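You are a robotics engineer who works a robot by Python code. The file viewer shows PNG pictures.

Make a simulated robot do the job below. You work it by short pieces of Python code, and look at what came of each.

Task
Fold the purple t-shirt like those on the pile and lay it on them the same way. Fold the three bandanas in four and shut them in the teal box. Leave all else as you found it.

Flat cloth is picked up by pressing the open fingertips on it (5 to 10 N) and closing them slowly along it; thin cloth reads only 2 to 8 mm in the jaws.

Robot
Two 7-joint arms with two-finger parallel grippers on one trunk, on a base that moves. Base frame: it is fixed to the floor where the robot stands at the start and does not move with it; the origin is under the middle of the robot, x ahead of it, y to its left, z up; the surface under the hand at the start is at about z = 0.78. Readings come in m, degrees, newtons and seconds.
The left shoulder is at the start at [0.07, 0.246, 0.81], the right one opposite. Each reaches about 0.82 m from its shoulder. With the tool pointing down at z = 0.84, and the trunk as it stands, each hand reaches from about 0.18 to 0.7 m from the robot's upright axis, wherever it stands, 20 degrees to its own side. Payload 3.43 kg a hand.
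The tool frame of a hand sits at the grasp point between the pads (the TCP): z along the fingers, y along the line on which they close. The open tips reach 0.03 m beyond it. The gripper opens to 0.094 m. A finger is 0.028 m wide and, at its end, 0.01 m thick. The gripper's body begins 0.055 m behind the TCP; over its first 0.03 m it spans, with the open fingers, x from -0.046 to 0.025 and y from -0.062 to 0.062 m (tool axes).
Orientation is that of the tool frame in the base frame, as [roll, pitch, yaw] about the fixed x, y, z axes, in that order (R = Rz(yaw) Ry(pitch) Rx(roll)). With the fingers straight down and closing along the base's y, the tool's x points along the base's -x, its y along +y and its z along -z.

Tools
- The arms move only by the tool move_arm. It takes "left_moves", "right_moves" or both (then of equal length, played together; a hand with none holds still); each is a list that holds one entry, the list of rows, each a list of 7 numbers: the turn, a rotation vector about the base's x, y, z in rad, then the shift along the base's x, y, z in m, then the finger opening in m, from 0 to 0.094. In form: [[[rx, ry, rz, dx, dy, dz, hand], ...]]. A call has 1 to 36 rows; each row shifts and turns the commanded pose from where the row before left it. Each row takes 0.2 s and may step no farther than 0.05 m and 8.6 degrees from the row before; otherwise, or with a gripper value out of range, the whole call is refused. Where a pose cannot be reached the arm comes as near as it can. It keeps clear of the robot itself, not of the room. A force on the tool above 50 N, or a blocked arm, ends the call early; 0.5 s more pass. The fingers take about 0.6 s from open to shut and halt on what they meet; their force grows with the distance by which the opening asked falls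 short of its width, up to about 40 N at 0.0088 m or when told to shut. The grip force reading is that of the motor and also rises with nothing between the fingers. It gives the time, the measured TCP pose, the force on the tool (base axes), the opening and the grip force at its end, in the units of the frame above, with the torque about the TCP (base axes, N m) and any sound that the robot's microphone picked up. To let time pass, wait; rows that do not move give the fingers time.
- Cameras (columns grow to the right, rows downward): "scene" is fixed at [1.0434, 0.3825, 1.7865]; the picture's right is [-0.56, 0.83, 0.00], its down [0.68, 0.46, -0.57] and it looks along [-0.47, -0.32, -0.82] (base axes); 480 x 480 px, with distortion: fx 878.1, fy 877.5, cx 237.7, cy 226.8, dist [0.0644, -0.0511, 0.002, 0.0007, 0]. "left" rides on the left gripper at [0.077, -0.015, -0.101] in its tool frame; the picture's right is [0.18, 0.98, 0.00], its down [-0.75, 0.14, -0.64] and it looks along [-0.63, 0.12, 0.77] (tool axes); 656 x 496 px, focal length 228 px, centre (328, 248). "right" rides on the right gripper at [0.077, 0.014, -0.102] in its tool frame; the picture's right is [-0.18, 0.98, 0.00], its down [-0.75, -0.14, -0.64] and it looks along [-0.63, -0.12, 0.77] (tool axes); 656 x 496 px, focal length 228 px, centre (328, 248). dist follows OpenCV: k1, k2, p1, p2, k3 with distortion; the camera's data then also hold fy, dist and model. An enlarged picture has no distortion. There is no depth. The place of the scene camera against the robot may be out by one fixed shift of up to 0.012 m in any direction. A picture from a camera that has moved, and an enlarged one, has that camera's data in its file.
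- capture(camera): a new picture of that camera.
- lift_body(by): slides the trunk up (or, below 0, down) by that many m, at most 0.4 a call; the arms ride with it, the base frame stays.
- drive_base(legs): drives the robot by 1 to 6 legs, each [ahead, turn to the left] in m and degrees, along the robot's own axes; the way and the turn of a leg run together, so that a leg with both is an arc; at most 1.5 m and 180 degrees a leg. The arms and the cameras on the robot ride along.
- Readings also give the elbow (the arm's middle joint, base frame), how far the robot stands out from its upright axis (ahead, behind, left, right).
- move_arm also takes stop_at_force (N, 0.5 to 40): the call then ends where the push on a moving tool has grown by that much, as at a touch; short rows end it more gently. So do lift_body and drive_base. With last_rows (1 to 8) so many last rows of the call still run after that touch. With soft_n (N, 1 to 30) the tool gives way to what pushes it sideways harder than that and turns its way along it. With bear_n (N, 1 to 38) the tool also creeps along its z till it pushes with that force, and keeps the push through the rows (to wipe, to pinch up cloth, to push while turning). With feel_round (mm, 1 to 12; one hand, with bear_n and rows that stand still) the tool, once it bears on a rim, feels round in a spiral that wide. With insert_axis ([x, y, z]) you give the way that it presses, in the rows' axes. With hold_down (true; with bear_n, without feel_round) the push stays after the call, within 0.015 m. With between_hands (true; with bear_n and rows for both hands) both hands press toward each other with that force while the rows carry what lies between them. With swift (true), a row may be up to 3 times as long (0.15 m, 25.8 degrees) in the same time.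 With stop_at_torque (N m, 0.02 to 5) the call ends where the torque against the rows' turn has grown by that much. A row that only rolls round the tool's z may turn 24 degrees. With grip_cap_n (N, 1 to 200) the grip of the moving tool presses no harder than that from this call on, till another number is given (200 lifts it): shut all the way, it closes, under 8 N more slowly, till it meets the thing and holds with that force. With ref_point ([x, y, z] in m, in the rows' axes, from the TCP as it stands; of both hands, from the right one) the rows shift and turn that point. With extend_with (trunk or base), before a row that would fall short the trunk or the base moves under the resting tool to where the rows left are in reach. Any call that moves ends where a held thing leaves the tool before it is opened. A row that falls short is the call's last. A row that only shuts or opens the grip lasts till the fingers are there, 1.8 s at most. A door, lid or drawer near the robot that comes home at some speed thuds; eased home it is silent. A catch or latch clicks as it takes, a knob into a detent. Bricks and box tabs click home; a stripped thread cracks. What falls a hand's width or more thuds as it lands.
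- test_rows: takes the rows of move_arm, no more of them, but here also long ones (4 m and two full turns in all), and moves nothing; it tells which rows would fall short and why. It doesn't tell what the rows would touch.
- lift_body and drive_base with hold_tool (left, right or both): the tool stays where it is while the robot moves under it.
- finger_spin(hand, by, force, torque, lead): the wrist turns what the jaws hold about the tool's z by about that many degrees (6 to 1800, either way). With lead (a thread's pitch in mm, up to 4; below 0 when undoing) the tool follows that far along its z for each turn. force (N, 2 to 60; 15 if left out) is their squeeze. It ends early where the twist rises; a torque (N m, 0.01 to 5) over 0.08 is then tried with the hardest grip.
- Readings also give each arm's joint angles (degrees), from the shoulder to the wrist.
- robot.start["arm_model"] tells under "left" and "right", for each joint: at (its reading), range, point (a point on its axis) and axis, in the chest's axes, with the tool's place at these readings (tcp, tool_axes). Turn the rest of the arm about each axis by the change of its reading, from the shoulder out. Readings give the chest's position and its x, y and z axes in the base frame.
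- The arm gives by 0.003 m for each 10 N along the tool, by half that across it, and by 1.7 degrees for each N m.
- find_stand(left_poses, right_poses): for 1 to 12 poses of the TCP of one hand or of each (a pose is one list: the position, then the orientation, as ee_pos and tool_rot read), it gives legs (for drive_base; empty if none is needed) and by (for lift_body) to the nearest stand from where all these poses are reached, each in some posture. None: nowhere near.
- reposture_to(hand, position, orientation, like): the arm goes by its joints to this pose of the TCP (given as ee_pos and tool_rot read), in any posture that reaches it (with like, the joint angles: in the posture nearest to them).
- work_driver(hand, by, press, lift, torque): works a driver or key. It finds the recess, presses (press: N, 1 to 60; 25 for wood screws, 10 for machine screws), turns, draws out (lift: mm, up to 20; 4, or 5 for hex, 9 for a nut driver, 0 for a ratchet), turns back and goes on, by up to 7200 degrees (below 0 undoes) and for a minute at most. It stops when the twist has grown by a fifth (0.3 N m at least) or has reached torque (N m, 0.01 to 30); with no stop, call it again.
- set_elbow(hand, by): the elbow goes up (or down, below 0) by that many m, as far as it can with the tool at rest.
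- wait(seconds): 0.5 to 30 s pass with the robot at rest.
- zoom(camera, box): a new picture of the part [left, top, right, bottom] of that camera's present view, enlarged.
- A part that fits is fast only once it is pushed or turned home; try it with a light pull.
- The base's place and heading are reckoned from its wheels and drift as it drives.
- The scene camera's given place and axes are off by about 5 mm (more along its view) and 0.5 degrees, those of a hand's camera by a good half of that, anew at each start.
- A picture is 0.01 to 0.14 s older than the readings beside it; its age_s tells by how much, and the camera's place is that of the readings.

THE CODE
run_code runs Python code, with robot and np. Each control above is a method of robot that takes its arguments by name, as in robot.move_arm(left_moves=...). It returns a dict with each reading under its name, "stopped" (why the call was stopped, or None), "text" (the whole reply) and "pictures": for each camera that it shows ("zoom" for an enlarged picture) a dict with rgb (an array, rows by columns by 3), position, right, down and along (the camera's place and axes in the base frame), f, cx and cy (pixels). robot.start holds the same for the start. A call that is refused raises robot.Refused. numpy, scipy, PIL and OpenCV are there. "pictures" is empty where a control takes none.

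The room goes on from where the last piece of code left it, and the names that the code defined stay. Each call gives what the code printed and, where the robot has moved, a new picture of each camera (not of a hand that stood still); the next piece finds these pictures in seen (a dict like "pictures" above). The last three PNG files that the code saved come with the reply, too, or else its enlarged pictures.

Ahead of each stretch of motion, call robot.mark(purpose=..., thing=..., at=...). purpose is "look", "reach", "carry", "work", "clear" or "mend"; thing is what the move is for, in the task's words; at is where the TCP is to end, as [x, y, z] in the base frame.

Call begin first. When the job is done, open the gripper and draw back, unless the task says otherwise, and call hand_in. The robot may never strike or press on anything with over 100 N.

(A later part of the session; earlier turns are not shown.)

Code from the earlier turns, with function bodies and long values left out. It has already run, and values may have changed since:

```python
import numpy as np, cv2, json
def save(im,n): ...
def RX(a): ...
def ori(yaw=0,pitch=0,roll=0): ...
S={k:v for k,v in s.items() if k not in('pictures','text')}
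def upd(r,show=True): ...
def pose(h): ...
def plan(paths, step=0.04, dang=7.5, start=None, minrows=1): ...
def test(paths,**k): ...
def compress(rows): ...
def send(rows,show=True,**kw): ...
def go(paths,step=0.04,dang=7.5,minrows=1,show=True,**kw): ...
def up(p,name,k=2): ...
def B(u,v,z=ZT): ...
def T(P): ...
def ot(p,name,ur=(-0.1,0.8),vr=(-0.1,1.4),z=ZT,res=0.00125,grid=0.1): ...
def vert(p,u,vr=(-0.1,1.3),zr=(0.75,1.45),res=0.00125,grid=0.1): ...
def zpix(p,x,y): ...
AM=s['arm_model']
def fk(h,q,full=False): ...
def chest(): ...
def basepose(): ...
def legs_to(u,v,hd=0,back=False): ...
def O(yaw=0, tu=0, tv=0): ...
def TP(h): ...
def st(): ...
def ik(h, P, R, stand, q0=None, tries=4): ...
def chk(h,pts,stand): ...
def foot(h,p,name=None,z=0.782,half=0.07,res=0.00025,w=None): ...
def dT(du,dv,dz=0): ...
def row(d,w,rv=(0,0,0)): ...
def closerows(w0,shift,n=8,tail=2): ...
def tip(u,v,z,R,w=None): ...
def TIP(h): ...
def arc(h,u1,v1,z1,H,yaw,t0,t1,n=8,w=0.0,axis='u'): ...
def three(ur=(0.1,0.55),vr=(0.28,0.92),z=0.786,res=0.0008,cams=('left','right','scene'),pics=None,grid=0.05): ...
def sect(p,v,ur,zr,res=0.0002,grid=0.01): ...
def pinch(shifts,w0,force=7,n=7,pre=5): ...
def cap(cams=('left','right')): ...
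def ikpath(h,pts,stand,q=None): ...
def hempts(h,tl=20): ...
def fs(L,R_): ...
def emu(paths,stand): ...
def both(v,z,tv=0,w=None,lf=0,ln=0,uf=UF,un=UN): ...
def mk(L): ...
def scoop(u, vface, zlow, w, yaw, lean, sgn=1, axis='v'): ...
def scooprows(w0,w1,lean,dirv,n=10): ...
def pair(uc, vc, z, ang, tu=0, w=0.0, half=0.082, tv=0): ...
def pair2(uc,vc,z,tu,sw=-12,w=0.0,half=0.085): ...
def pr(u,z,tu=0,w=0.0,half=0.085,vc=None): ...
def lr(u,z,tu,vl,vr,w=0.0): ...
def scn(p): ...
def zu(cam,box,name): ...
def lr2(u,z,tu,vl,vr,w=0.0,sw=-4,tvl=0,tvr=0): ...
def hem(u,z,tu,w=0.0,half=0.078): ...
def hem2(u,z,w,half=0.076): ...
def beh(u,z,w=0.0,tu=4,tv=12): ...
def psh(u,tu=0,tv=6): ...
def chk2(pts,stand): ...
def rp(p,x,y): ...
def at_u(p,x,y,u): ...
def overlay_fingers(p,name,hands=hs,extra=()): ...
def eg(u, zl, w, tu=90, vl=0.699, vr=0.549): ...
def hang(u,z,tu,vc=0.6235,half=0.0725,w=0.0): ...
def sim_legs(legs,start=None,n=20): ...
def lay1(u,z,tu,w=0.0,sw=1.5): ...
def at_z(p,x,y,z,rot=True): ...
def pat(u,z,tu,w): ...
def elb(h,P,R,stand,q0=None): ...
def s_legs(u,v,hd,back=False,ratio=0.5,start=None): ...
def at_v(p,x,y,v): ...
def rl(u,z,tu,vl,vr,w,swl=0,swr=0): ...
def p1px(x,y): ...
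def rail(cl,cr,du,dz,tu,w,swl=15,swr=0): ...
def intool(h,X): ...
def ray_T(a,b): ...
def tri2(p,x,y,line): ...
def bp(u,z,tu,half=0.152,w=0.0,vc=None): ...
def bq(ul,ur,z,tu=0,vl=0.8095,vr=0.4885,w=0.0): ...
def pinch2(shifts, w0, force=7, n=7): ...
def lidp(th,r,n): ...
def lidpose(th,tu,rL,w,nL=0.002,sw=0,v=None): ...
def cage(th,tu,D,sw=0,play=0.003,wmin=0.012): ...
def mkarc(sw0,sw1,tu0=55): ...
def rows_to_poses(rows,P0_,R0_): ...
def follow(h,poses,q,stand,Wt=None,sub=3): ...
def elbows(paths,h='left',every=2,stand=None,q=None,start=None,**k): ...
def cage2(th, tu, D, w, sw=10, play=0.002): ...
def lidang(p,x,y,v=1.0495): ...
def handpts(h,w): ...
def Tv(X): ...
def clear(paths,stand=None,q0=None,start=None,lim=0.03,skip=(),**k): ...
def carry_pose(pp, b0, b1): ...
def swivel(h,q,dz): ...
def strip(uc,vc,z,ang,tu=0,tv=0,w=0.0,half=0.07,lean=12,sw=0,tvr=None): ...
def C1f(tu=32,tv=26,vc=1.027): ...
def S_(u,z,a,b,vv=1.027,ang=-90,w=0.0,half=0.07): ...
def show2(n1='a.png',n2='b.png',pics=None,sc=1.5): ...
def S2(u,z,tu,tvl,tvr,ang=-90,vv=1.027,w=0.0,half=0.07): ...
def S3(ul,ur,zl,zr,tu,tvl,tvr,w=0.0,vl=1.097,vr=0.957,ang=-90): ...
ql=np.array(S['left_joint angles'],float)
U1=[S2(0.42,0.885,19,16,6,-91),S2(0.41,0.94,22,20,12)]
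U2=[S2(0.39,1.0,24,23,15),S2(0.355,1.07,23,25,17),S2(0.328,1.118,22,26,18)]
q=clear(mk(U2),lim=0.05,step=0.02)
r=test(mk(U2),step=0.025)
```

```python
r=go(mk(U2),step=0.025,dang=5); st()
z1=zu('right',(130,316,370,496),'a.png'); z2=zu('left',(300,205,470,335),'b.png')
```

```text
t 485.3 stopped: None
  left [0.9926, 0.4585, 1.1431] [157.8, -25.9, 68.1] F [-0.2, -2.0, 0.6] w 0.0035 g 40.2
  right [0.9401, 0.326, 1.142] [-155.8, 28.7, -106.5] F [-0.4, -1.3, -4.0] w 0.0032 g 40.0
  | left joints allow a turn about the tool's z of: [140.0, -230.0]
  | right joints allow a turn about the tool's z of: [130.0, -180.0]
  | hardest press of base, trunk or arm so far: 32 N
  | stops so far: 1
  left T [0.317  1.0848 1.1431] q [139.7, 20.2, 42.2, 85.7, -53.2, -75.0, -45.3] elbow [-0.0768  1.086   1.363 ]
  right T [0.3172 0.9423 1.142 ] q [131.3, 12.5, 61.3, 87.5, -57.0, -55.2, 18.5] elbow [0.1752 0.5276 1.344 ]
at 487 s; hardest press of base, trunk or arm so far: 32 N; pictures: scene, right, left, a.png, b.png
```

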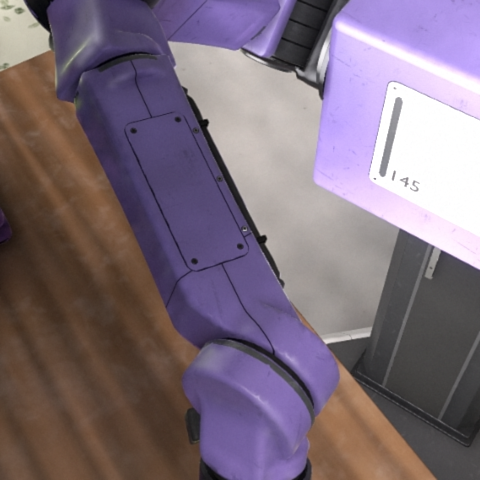

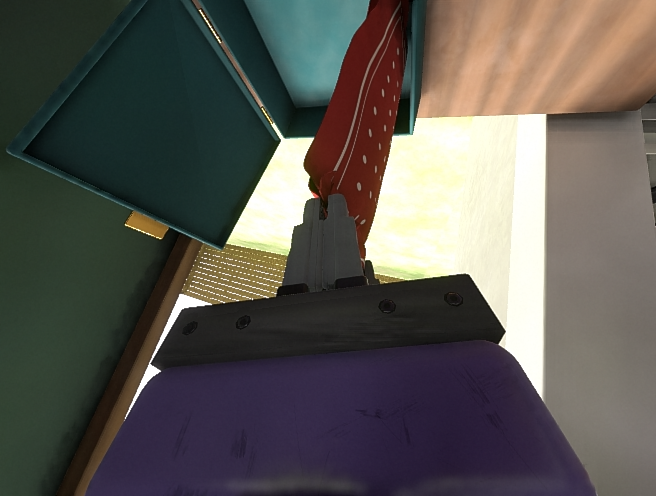

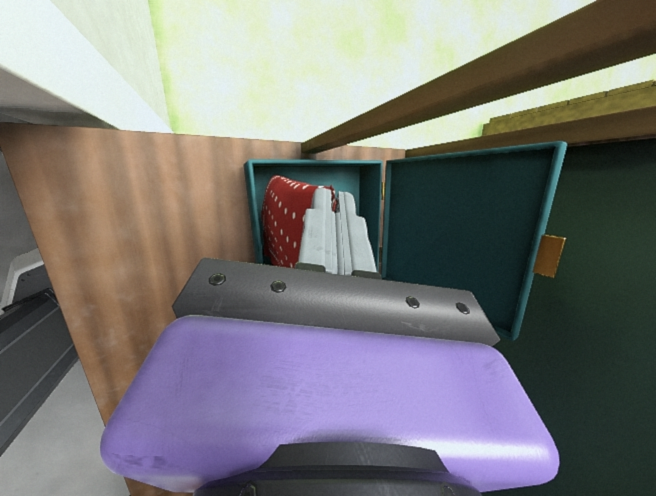

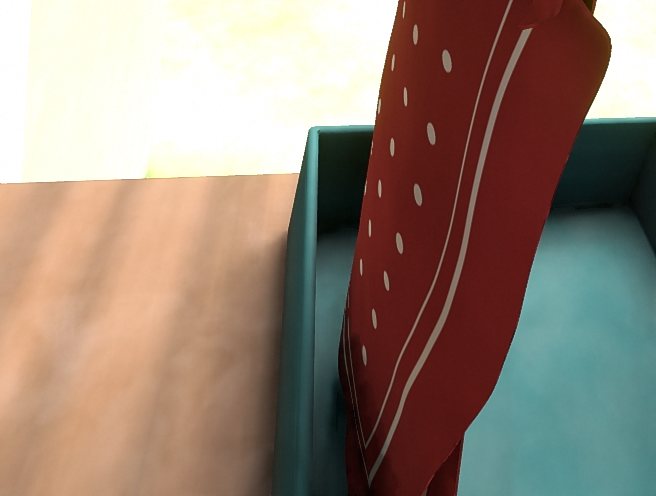

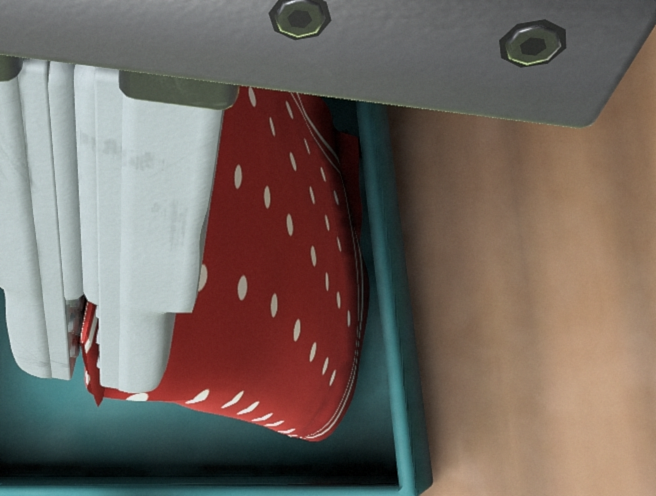

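```python
La=[S2(0.338,1.098,24,26,18),S2(0.37,1.087,28,26,17),S2(0.40,1.071,33,26,16),S2(0.435,1.043,37,26,15),S2(0.465,1.0,40,26,13)]
clear(mk(La),lim=0.04,step=0.02)
robot.mark(purpose='work',thing='red bandana',at=[float(x) for x in La[-1][0][0]])
r=go(mk(La),step=0.015,dang=5)
P=cap()
three((0.28,0.6),(0.86,1.19),0.789,0.0005,('left','right'),P)
save(np.ascontiguousarray(P['right']['rgb'][::-1,::-1]),'o3.png')
```

```text
left 10 rows {} joint margin [ 32  33 105  57  82  93 127]
  right 10 rows {} joint margin [ 39  24  88  55  79 112 147]
t 491.0 stopped: None
  left [1.1123, 0.4129, 1.0207] [140.0, -26.1, 68.7] F [-1.5, -2.4, 1.3] w 0.0035 g 40.3
  right [1.0607, 0.282, 1.0213] [-137.4, 22.4, -103.1] F [-0.7, -1.7, -3.5] w 0.0032 g 39.8
  | left joints allow a turn about the tool's z of: [120.0, -260.0]
  | right joints allow a turn about the tool's z of: [140.0, -180.0]
  | hardest press of base, trunk or arm so far: 32 N
  | stops so far: 1
at 491 s; hardest press of base, trunk or arm so far: 32 N; pictures: scene, right, left, o1.png, o2.png, o3.png
```

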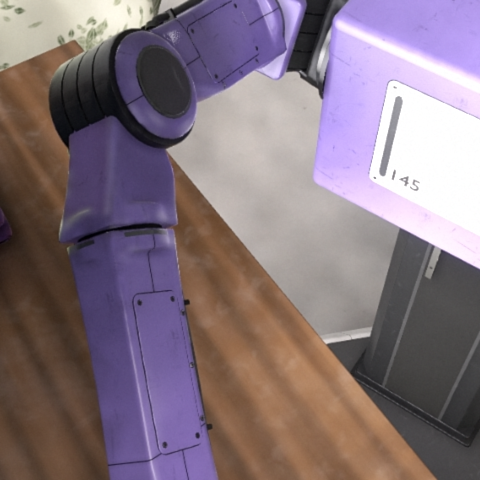

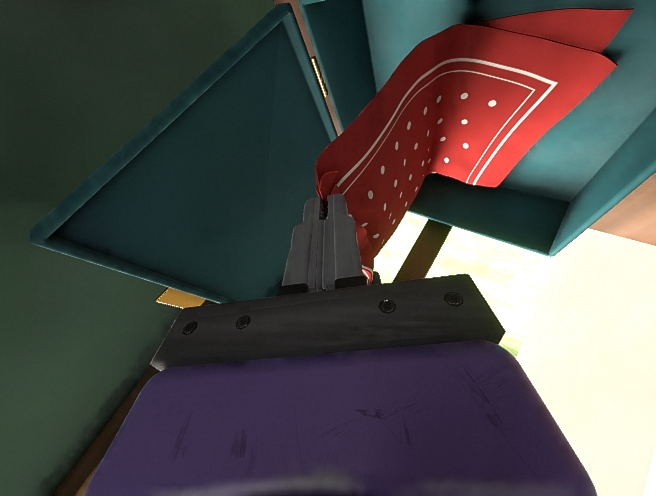

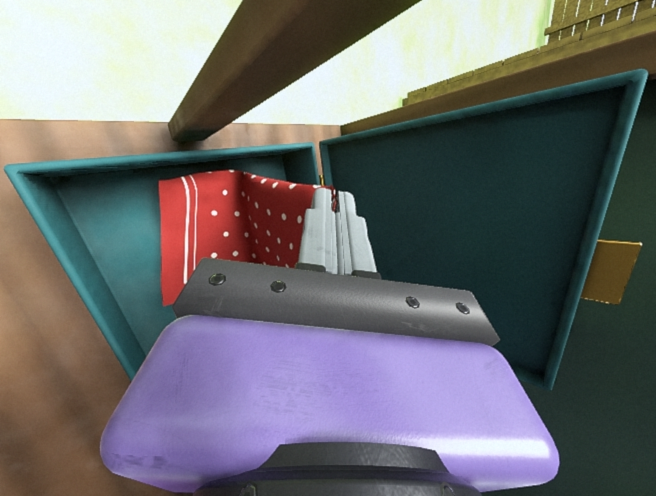

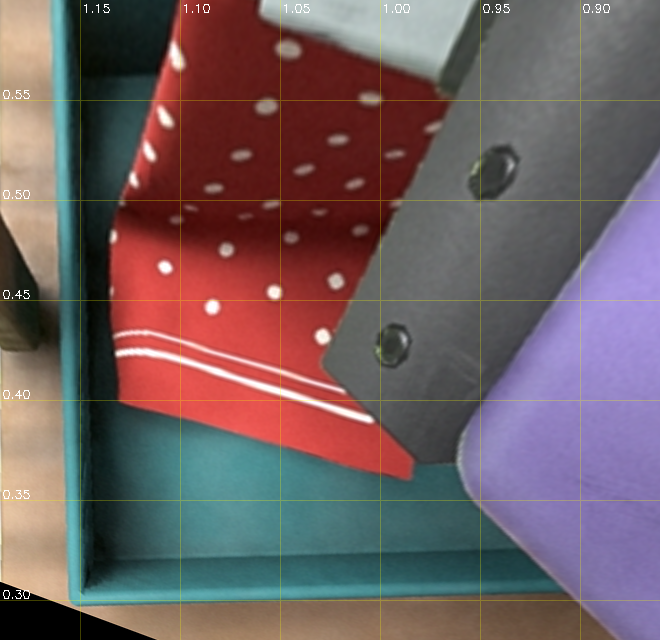

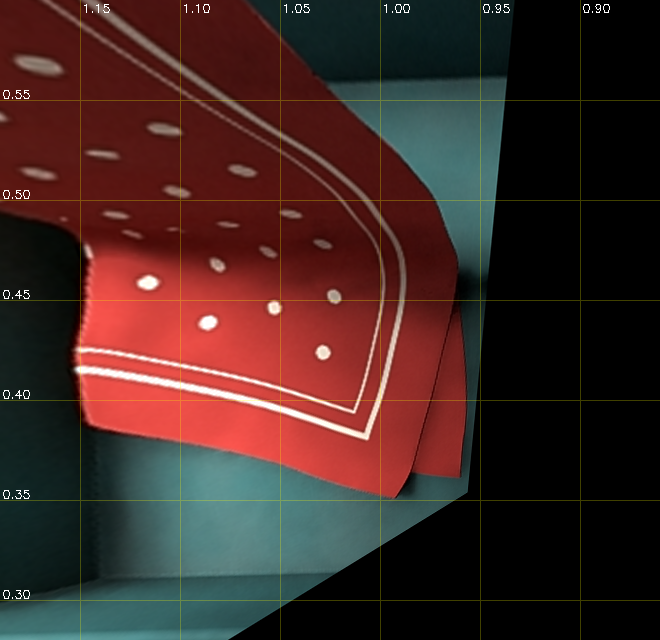

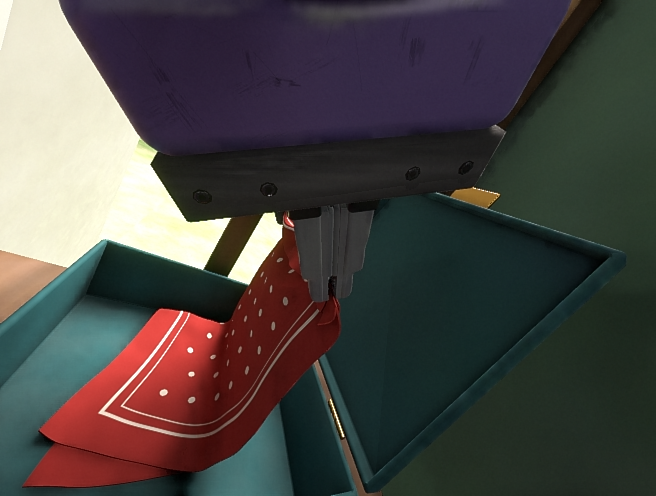

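```python
def S4(ul,zl,ur,zr,tu,tvl,tvr,w=0.0,vl=1.096,vr=0.957):
    ang=-90+np.degrees(np.arctan2(ur-ul,vl-vr))
    a=S2(0,0,tu,tvl,tvr,ang)
    return tip(ul,vl,zl,a[0][1],w),tip(ur,vr,zr,a[1][1],w)
Ub=[S4(0.39,1.04,0.40,1.055,31,26,16),S4(0.33,1.085,0.345,1.10,23,26,17),S4(0.315,1.096,0.333,1.113,22,26,17)]
La=[S4(0.322,1.08,0.34,1.098,24,26,17),S4(0.352,1.066,0.37,1.087,28,26,17),S4(0.383,1.046,0.40,1.071,33,26,16),S4(0.422,1.02,0.435,1.043,37,26,15),S4(0.46,0.985,0.465,1.0,40,26,13)]
clear(mk(Ub+La),lim=0.05,step=0.02)
r=test(mk(Ub+La),step=0.03)
robot.mark(purpose='mend',thing='red bandana',at=[float(x) for x in Ub[-1][0][0]])
r=go(mk(Ub),step=0.025,dang=5)
z1=zu('right',(130,316,370,496),'a.png'); z2=zu('left',(300,205,470,335),'b.png')
```

```text
left 18 rows {'pillar': (0.046, 'elbow', 12)} joint margin [ 29  33 107  52  79  93 130]
  right 18 rows {} joint margin [ 41  24  85  58  79 107 149]
every row is in reach
t 493.6 stopped: None
  left [0.9799, 0.4629, 1.122] [154.8, -23.0, 75.7] F [-0.9, -2.2, 1.0] w 0.0035 g 39.5
  right [0.9459, 0.3247, 1.1373] [-154.4, 24.8, -99.4] F [-1.2, -1.2, -3.5] w 0.0032 g 39.9
  | left joints allow a turn about the tool's z of: [150.0, -230.0]
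  | right joints allow a turn about the tool's z of: [130.0, -180.0]
  | hardest press of base, trunk or arm so far: 32 N
  | stops so far: 1
at 495 s; hardest press of base, trunk or arm so far: 32 N; pictures: scene, right, left, a.png, b.png
```

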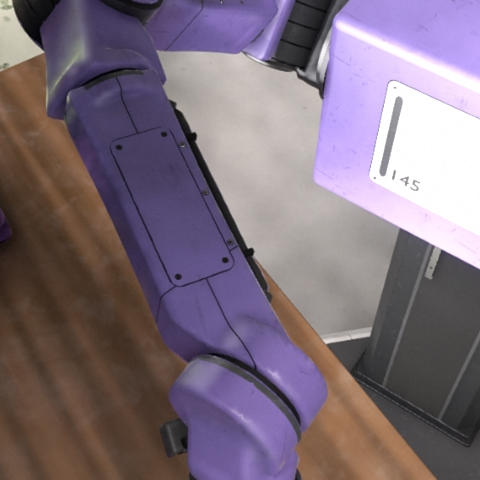

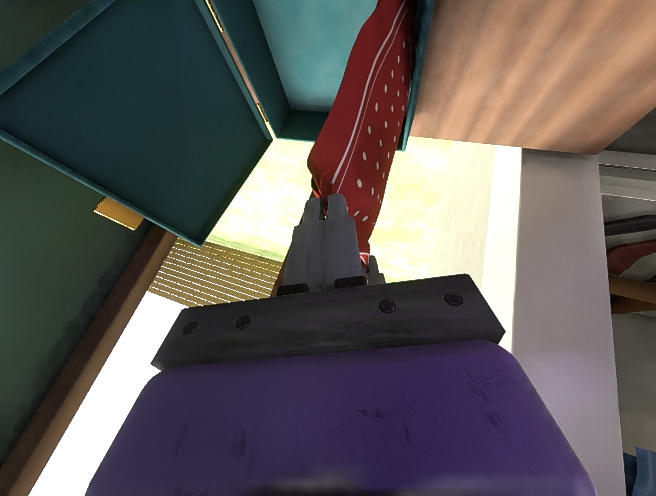

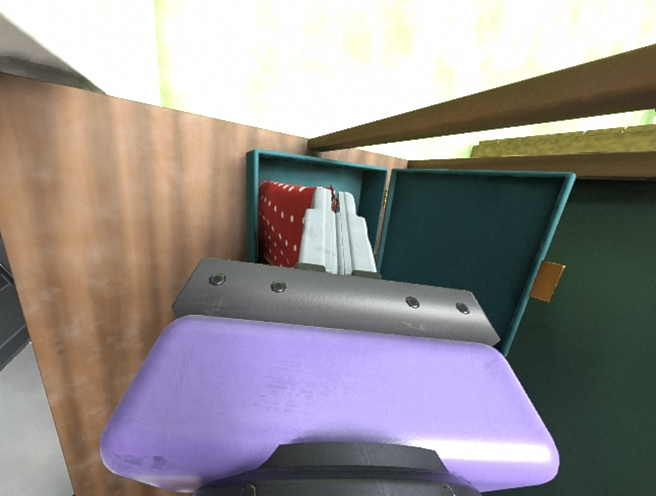

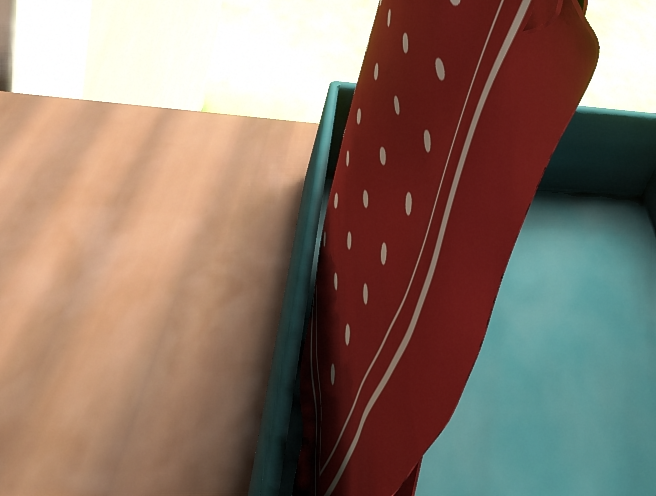

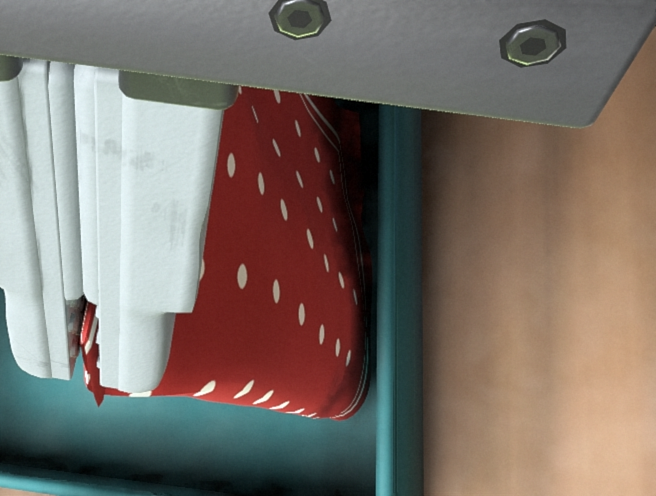

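```python
robot.mark(purpose='work',thing='red bandana',at=[float(x) for x in La[-1][0][0]])
r=go(mk(La),step=0.015,dang=5)
def boxview(z=0.789):
    P=cap()
    three((0.28,0.6),(0.86,1.19),z,0.0005,('left','right'),P)
    save(np.ascontiguousarray(P['right']['rgb'][::-1,::-1]),'o3.png'); return P
P=boxview()
```

```text
t 499.0 stopped: None
  left [1.1079, 0.4141, 1.0051] [139.2, -24.7, 70.4] F [-1.5, -3.1, 1.2] w 0.0035 g 39.5
  right [1.0611, 0.2816, 1.0207] [-137.3, 20.7, -101.6] F [-1.2, -0.4, -3.8] w 0.003 g 40.0
  | left joints allow a turn about the tool's z of: [130.0, -250.0]
  | right joints allow a turn about the tool's z of: [130.0, -180.0]
  | hardest press of base, trunk or arm so far: 32 N
  | stops so far: 1
at 500 s; hardest press of base, trunk or arm so far: 32 N; pictures: scene, right, left, o1.png, o2.png, o3.png
```

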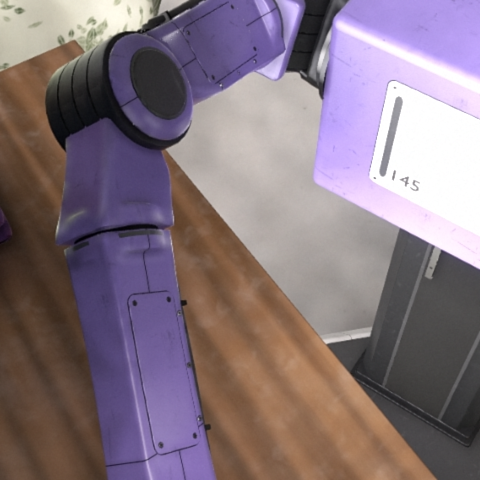

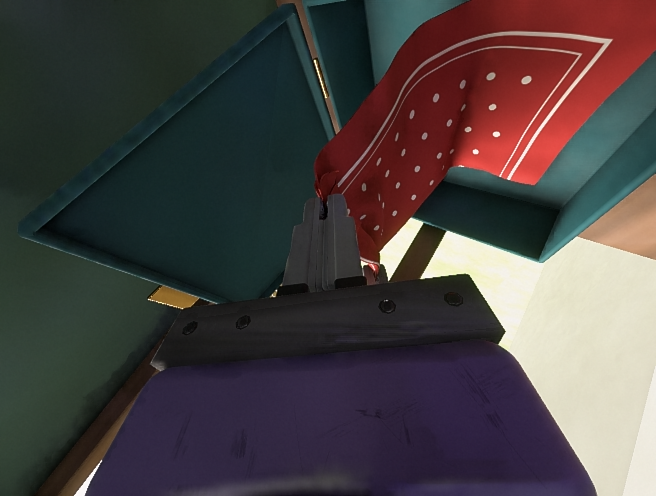

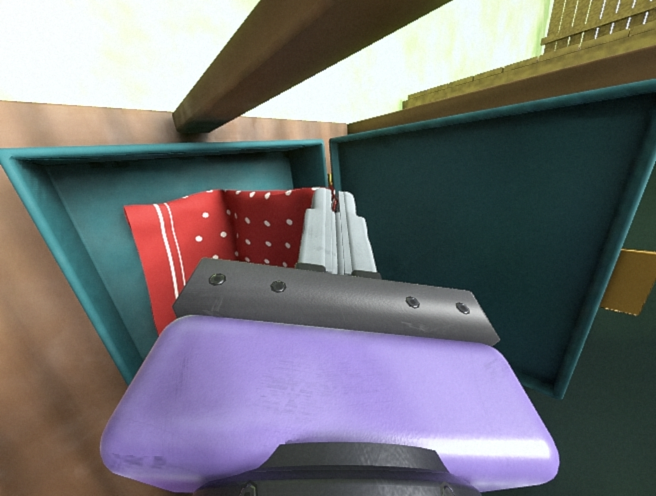

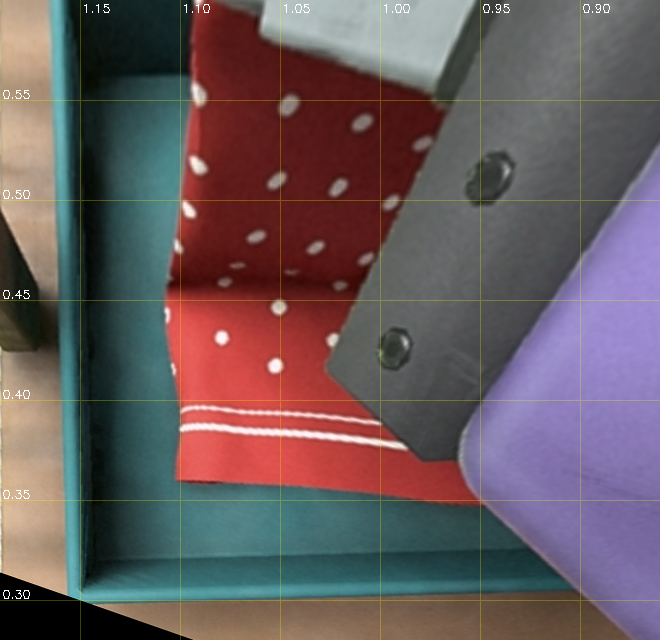

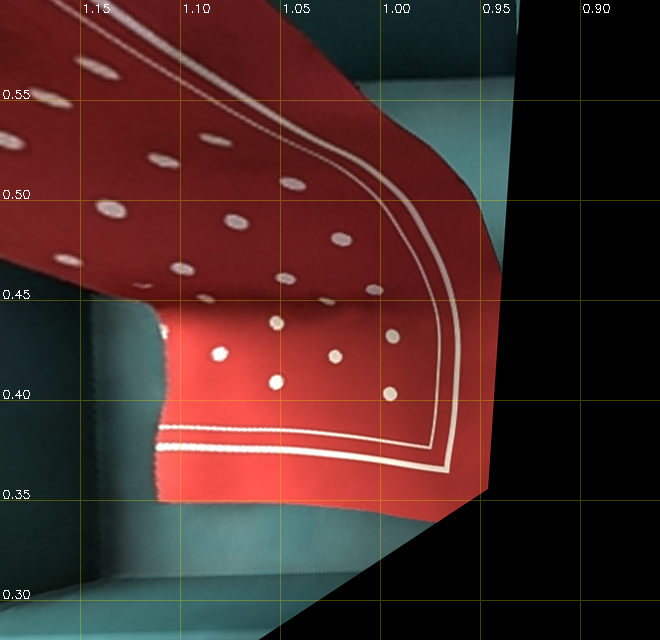

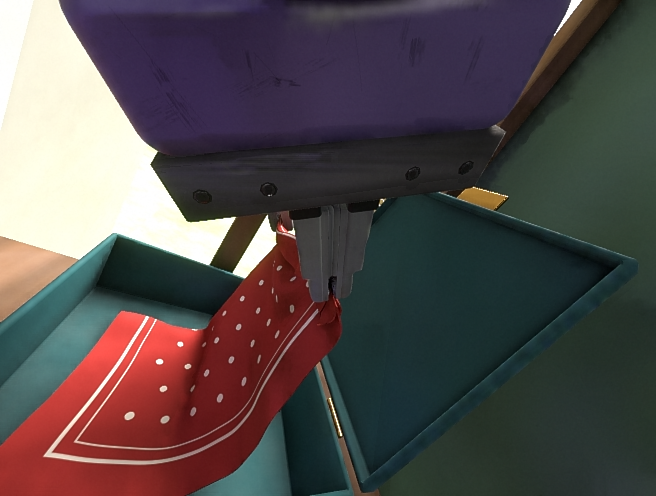

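```python
def S5(ul,zl,ur,zr,tu,tvl,tvr,w=0.0,vl=1.086,vr=0.948,ang=-94):
    a=S2(0,0,tu,tvl,tvr,ang)
    return tip(ul,vl,zl,a[0][1],w),tip(ur,vr,zr,a[1][1],w)
F1=[S5(0.485,0.94,0.485,0.955,41,25,13,vl=1.092,vr=0.953,ang=-90),S5(0.48,0.90,0.472,0.912,35,21,9,vl=1.088,vr=0.95,ang=-92),S5(0.44,0.863,0.425,0.868,23,15,2),S5(0.395,0.842,0.375,0.84,10,11,-3),S5(0.378,0.83,0.357,0.827,5,10,-4)]
F2=[S5(0.386,0.811,0.364,0.811,6,10,-4),S5(0.40,0.798,0.376,0.799,8,10,-4)]
clear(mk(F1+F2),lim=0.04,step=0.015)
r=test(mk(F1+F2),step=0.02)
```

```text
left 18 rows {'postL': (0.027, 'cam', 6), 'boxF': (0.017, 'body', 16)} joint margin [58 18 91 11 79 88 97]
  right 18 rows {'boxF': (0.005, 'body', 17), 'boxR': (0.01, 'body', 17)} joint margin [ 56  15  89  39  73  96 146]
every row is in reach
at 500 s; hardest press of base, trunk or arm so far: 32 N; pictures: scene
```

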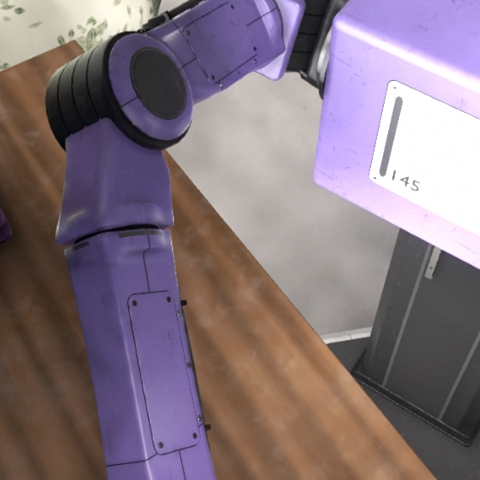

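```python
def S5(ul,zl,ur,zr,tu,tvl,tvr,w=0.0,vl=1.086,vr=0.948,ang=-94,tur=None,wr=None):
    a=S2(0,0,tu,tvl,tvr,ang); b=S2(0,0,tu if tur is None else tur,tvl,tvr,ang)
    return tip(ul,vl,zl,a[0][1],w),tip(ur,vr,zr,b[1][1],w if wr is None else wr)
F1=[S5(0.485,0.94,0.485,0.955,41,25,13,vl=1.092,vr=0.953,ang=-90),S5(0.48,0.90,0.472,0.912,35,21,9,vl=1.088,vr=0.95,ang=-92),S5(0.44,0.863,0.425,0.868,23,15,2,tur=18),S5(0.395,0.842,0.375,0.84,10,11,-3,tur=5),S5(0.378,0.83,0.357,0.827,5,10,-4,tur=0)]
F2=[S5(0.386,0.811,0.364,0.811,6,10,-5,tur=0),S5(0.40,0.798,0.376,0.799,8,10,-6,tur=0)]
clear(mk(F1+F2),lim=0.04,step=0.015)
r=test(mk(F1+F2),step=0.02)
if 'every row' in r['text']:
    r=go(mk(F1),step=0.02,dang=5)
    z1=zu('right',(230,215,470,395),'a.png'); z2=zu('left',(215,205,455,385),'b.png')
```

```text
left 18 rows {'postL': (0.027, 'cam', 6), 'boxF': (0.017, 'body', 16)} joint margin [58 18 91 11 79 88 97]
  right 18 rows {'boxF': (0.017, 'body', 17), 'boxR': (0.015, 'finger', 17)} joint margin [ 56   5  84  11  73  82 146]
right hand would fall short: row 13 (row 13: the arm is stretched; short by 0.005 m and 0.0 degrees; the last pose is in reach with the trunk moved by -0.05 m; with extend_with the robot looks for a place from which the rows are in reach)
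at 500 s; hardest press of base, trunk or arm so far: 32 N; pictures: scene
```

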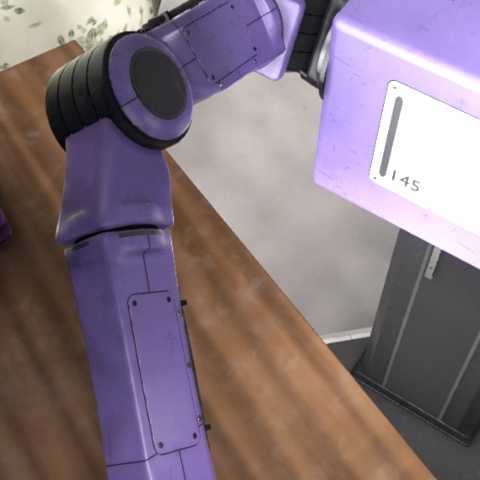

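```python
r=robot.lift_body(by=-0.04); upd(r,False)
F1[0]=S5(0.487,0.928,0.487,0.943,41,25,13,vl=1.092,vr=0.953,ang=-90)
clear(mk(F1+F2),lim=0.04,step=0.015)
r=test(mk(F1+F2),step=0.02)
if 'every row' in r['text']:
    r=go(mk(F1),step=0.02,dang=5)
    z1=zu('right',(230,215,470,395),'a.png'); z2=zu('left',(215,205,455,385),'b.png')
```

```text
left 16 rows {'postL': (0.028, 'cam', 4), 'boxF': (0.017, 'body', 14)} joint margin [ 59  25  93  28  81  85 104]
  right 16 rows {'boxF': (0.017, 'body', 15), 'boxR': (0.015, 'finger', 15)} joint margin [ 56  10  85  24  76  82 149]
every row is in reach
t 504.3 stopped: None
  left [1.0459, 0.4332, 0.8588] [175.7, -10.2, 63.9] F [-0.6, -0.9, 0.0] w 0.0035 g 40.1
  right [0.9774, 0.3126, 0.8562] [-179.8, 7.9, -115.6] F [0.1, -0.8, 0.0] w 0.003 g 39.9
  | left joints allow a turn about the tool's z of: [110.0, -250.0]
  | right joints allow a turn about the tool's z of: [190.0, -180.0]
  | hardest press of base, trunk or arm so far: 32 N
  | stops so far: 1
at 504 s; hardest press of base, trunk or arm so far: 32 N; pictures: scene, right, left, a.png, b.png
```

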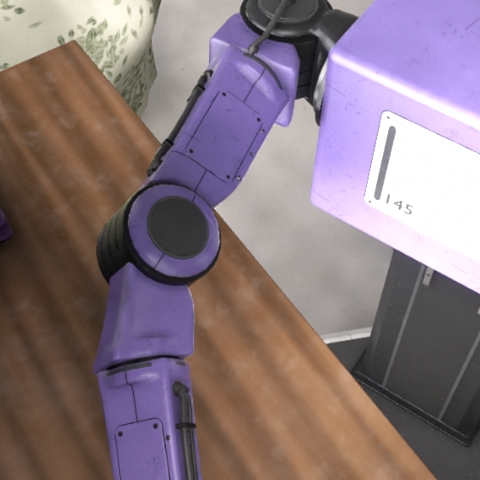

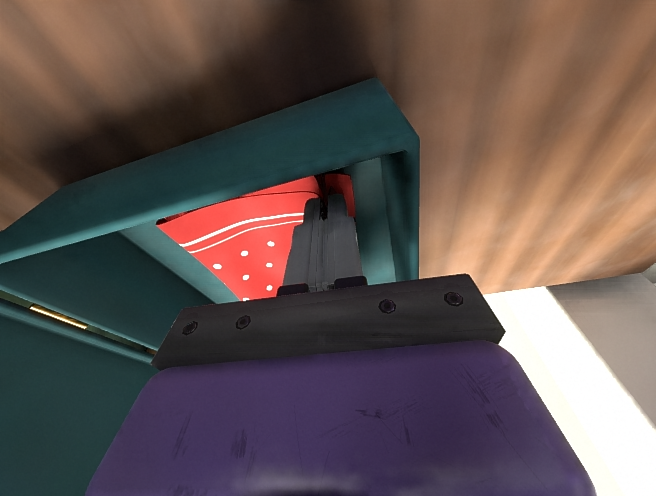

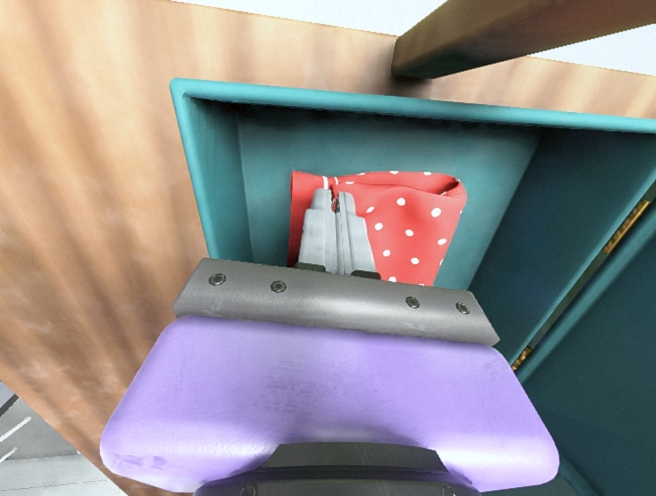

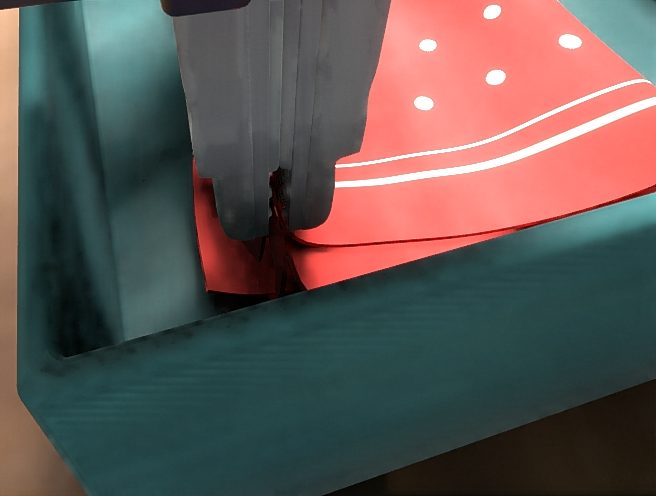

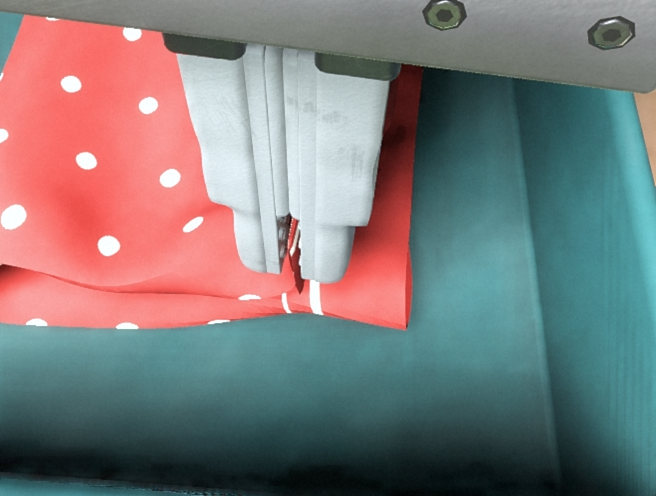

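```python
F3=[S5(0.43,0.862,0.41,0.865,15,13,0,tur=10),S5(0.455,0.872,0.432,0.875,18,15,1,tur=13),S5(0.432,0.858,0.408,0.862,12,13,0,tur=8)]
clear(mk(F3),lim=0.04,step=0.015)
r=test(mk(F3),step=0.02)
if 'every row' in r['text']:
    r=go(mk(F3),step=0.02,dang=5)
    P=boxview(0.795)
```

```text
left 8 rows {'postL': (0.014, 'cam', 6)} joint margin [ 73  13  91   2 115  81  96]
  right 8 rows {'boxF': (0.035, 'finger', 0), 'boxR': (0.019, 'finger', 0)} joint margin [ 72  19  86  41 114  89 168]
left hand would fall short: row 5 (row 5: the arm is stretched; short by 0.003 m and 0.0 degrees; another posture of the arm reaches the last pose; with extend_with the robot looks for a place from which the rows are in reach)
at 504 s; hardest press of base, trunk or arm so far: 32 N; pictures: scene
```

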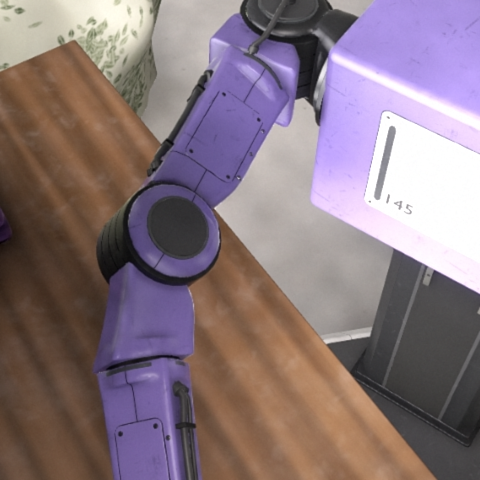

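```python
F3=[S5(0.425,0.858,0.405,0.862,19,14,0,tur=10),S5(0.455,0.872,0.432,0.875,25,17,1,tur=14),S5(0.432,0.858,0.408,0.862,18,15,0,tur=9)]
clear(mk(F3),lim=0.04,step=0.015)
r=test(mk(F3),step=0.02)
if 'every row' in r['text']:
    r=go(mk(F3),step=0.02,dang=5)
    P=boxview(0.795)
```

```text
left 8 rows {'postL': (0.027, 'cam', 6), 'boxF': (0.039, 'body', 0)} joint margin [ 69  26  97  38 104  89 108]
  right 8 rows {'boxF': (0.035, 'finger', 0), 'boxR': (0.019, 'finger', 0)} joint margin [ 71  19  86  42 113  89 169]
every row is in reach
t 506.0 stopped: None
  left [1.0888, 0.4135, 0.8856] [163.1, -16.1, 64.5] F [-0.8, -1.1, 0.8] w 0.0035 g 39.6
  right [1.02, 0.2931, 0.8914] [-170.6, 12.5, -113.8] F [0.3, -0.8, -0.9] w 0.003 g 39.7
  | left joints allow a turn about the tool's z of: [110.0, -250.0]
  | right joints allow a turn about the tool's z of: [130.0, -170.0]
  | hardest press of base, trunk or arm so far: 32 N
  | stops so far: 1
at 506 s; hardest press of base, trunk or arm so far: 32 N; pictures: scene, right, left, o1.png, o2.png, o3.png
```

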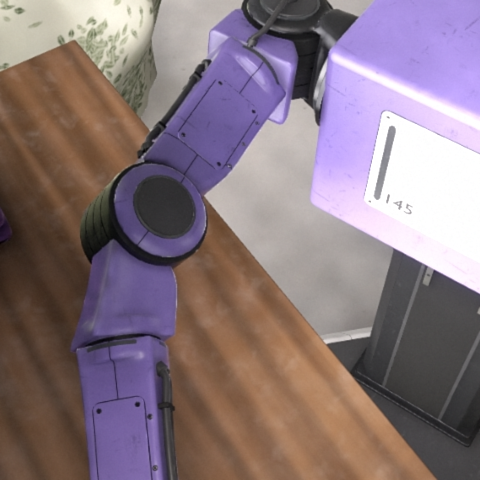

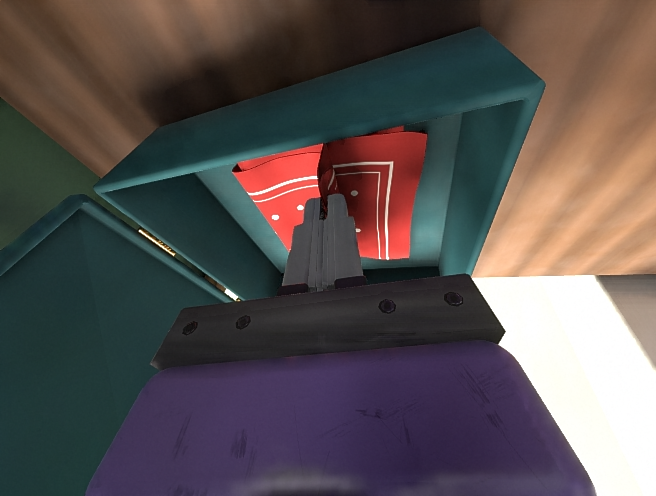

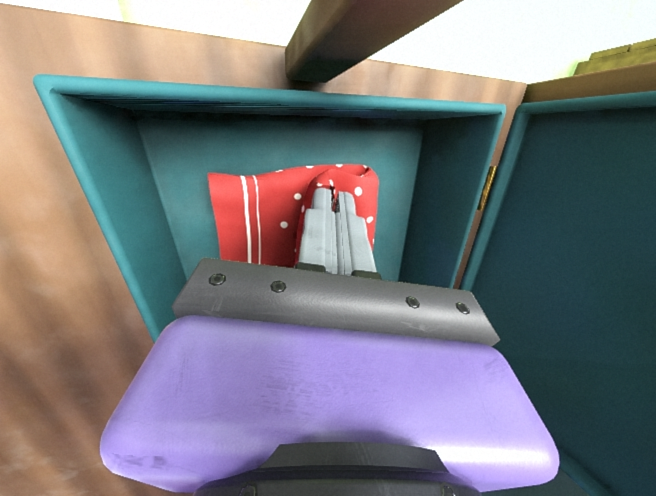

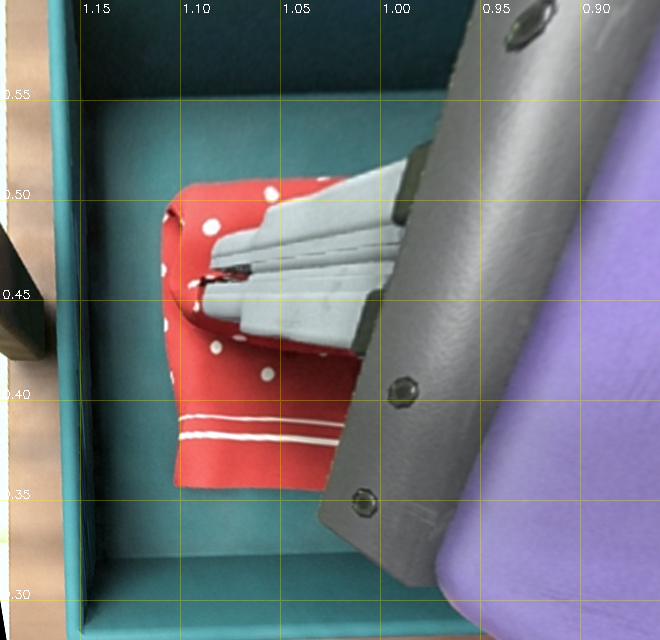

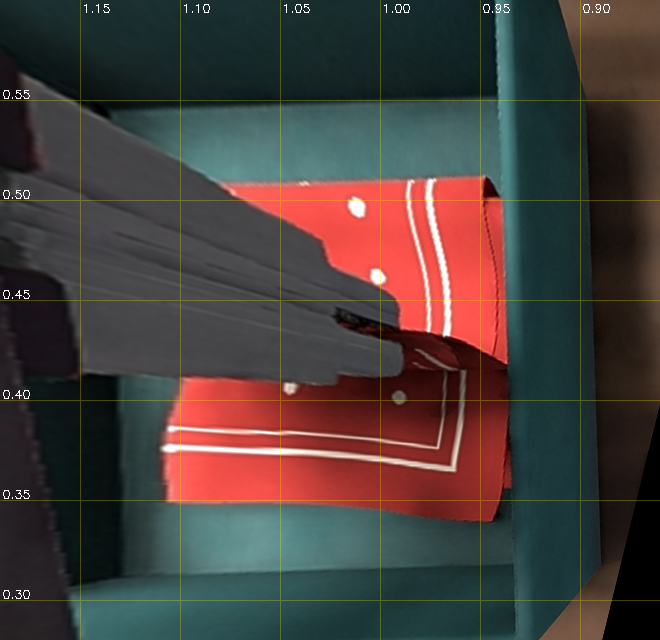

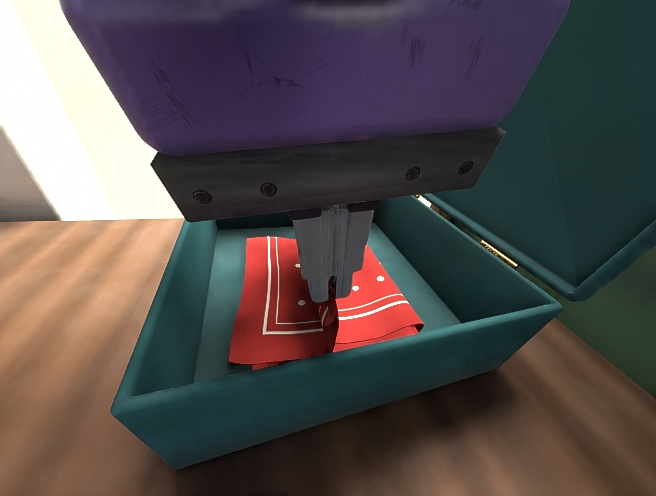

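```python
F4=[S5(0.465,0.915,0.452,0.925,33,21,8,tur=28,vl=1.088,vr=0.95,ang=-92),S5(0.492,0.922,0.482,0.935,39,23,10,tur=36,vl=1.088,vr=0.95,ang=-92),S5(0.487,0.89,0.472,0.90,35,21,7,tur=28,ang=-92),S5(0.46,0.87,0.44,0.877,26,17,2,tur=16),S5(0.432,0.856,0.408,0.86,18,15,0,tur=9)]
clear(mk(F4),lim=0.04,step=0.015)
r=test(mk(F4),step=0.02)
if 'every row' in r['text']:
    r=go(mk(F4),step=0.02,dang=5)
    P=boxview(0.795)
    z1=zu('right',(200,225,440,405),'o3.png')
```

```text
left 13 rows {'postL': (0.024, 'cam', 8)} joint margin [ 63  26  96  40  89  98 109]
  right 13 rows {'boxR': (0.024, 'finger', 12)} joint margin [ 60  21  87  44  89  94 160]
every row is in reach
t 509.1 stopped: None
  left [1.088, 0.4138, 0.8842] [162.7, -16.2, 64.5] F [-1.3, -1.5, 1.0] w 0.0035 g 40.0
  right [1.0196, 0.2947, 0.8883] [-170.7, 12.5, -113.8] F [0.0, -0.7, -1.0] w 0.003 g 40.3
  | left joints allow a turn about the tool's z of: [110.0, -250.0]
  | right joints allow a turn about the tool's z of: [130.0, -170.0]
  | hardest press of base, trunk or arm so far: 32 N
  | stops so far: 1
at 509 s; hardest press of base, trunk or arm so far: 32 N; pictures: scene, right, o1.png, o2.png, o3.png
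```

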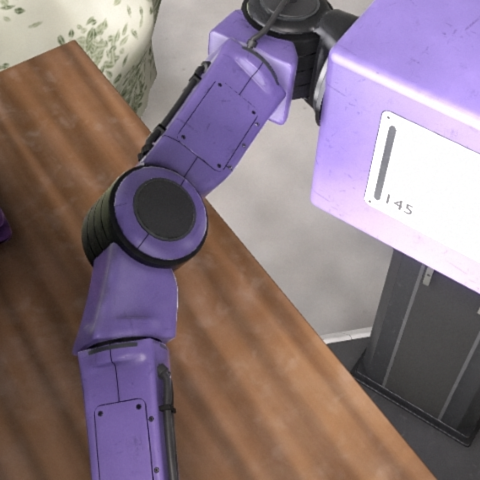

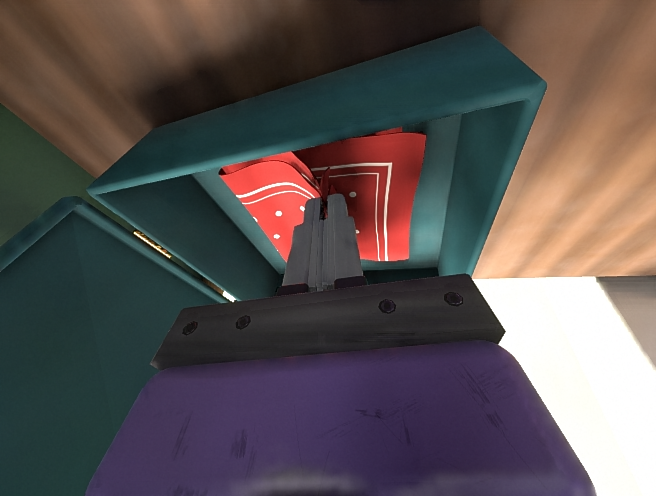

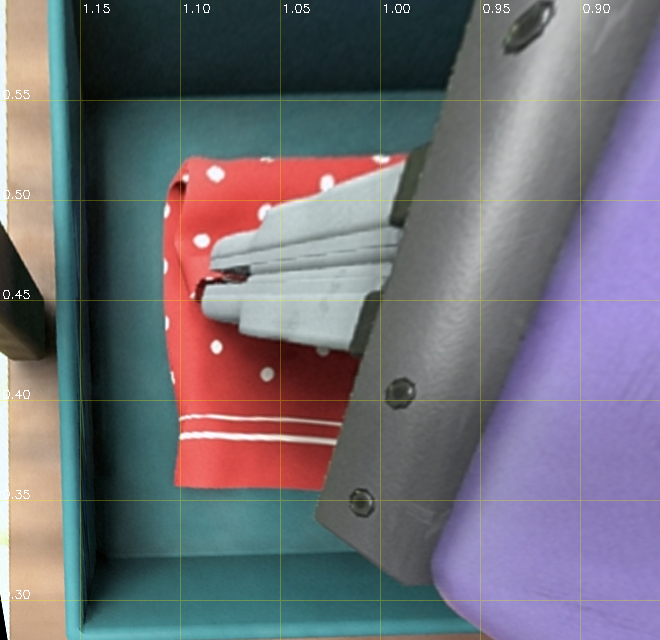

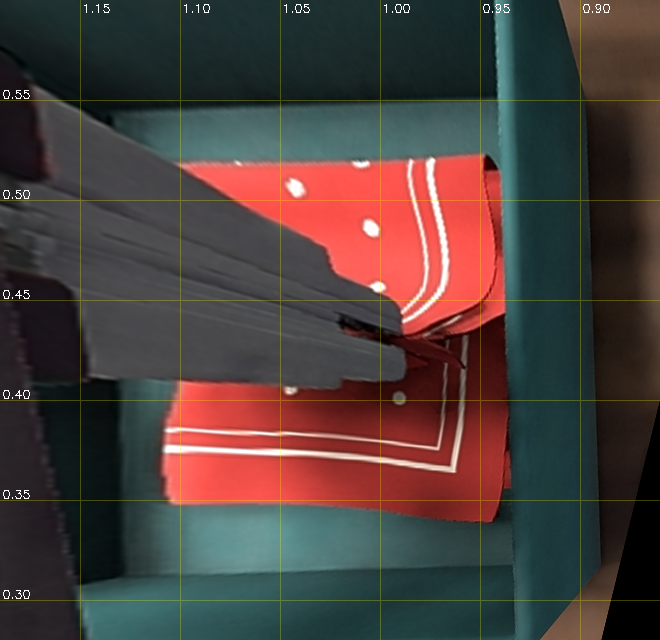

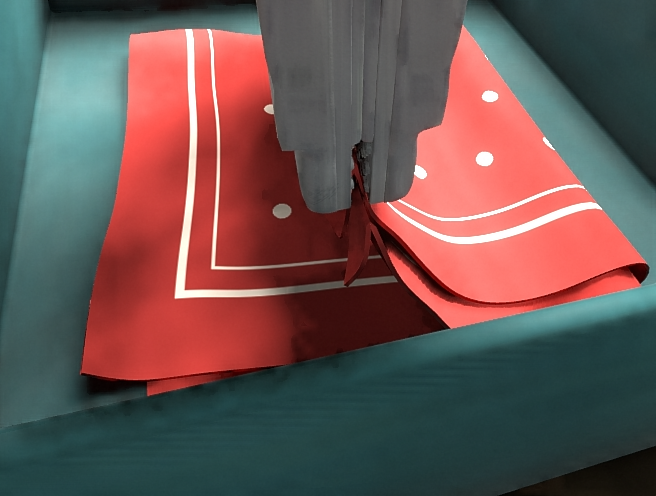

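```python
robot.mark(purpose='clear',thing='red bandana',at=[float(x) for x in pose('left')[0]+dT(-0.02,0,0.02)])
d=dT(-0.01,0,0.004)
r=send({h:[row(d,0.055),row(d,0.055),row(dT(0,0,0.012),0.055)] for h in('left','right')})
P=boxview(0.795)
z1=zu('right',(200,225,440,405),'o3.png')
```

```text
t 510.2 stopped: None
  left [1.0689, 0.4214, 0.9038] [162.8, -16.3, 64.5] F [-0.5, -1.3, 0.3] w 0.0554 g 0.0
  right [1.001, 0.3019, 0.9083] [-170.8, 12.5, -113.8] F [0.0, -1.2, -1.6] w 0.0548 g 0.0
  | left joints allow a turn about the tool's z of: [120.0, -260.0]
  | right joints allow a turn about the tool's z of: [130.0, -170.0]
  | hardest press of base, trunk or arm so far: 32 N
  | stops so far: 1
at 510 s; hardest press of base, trunk or arm so far: 32 N; pictures: scene, right, left, o1.png, o2.png, o3.png
```

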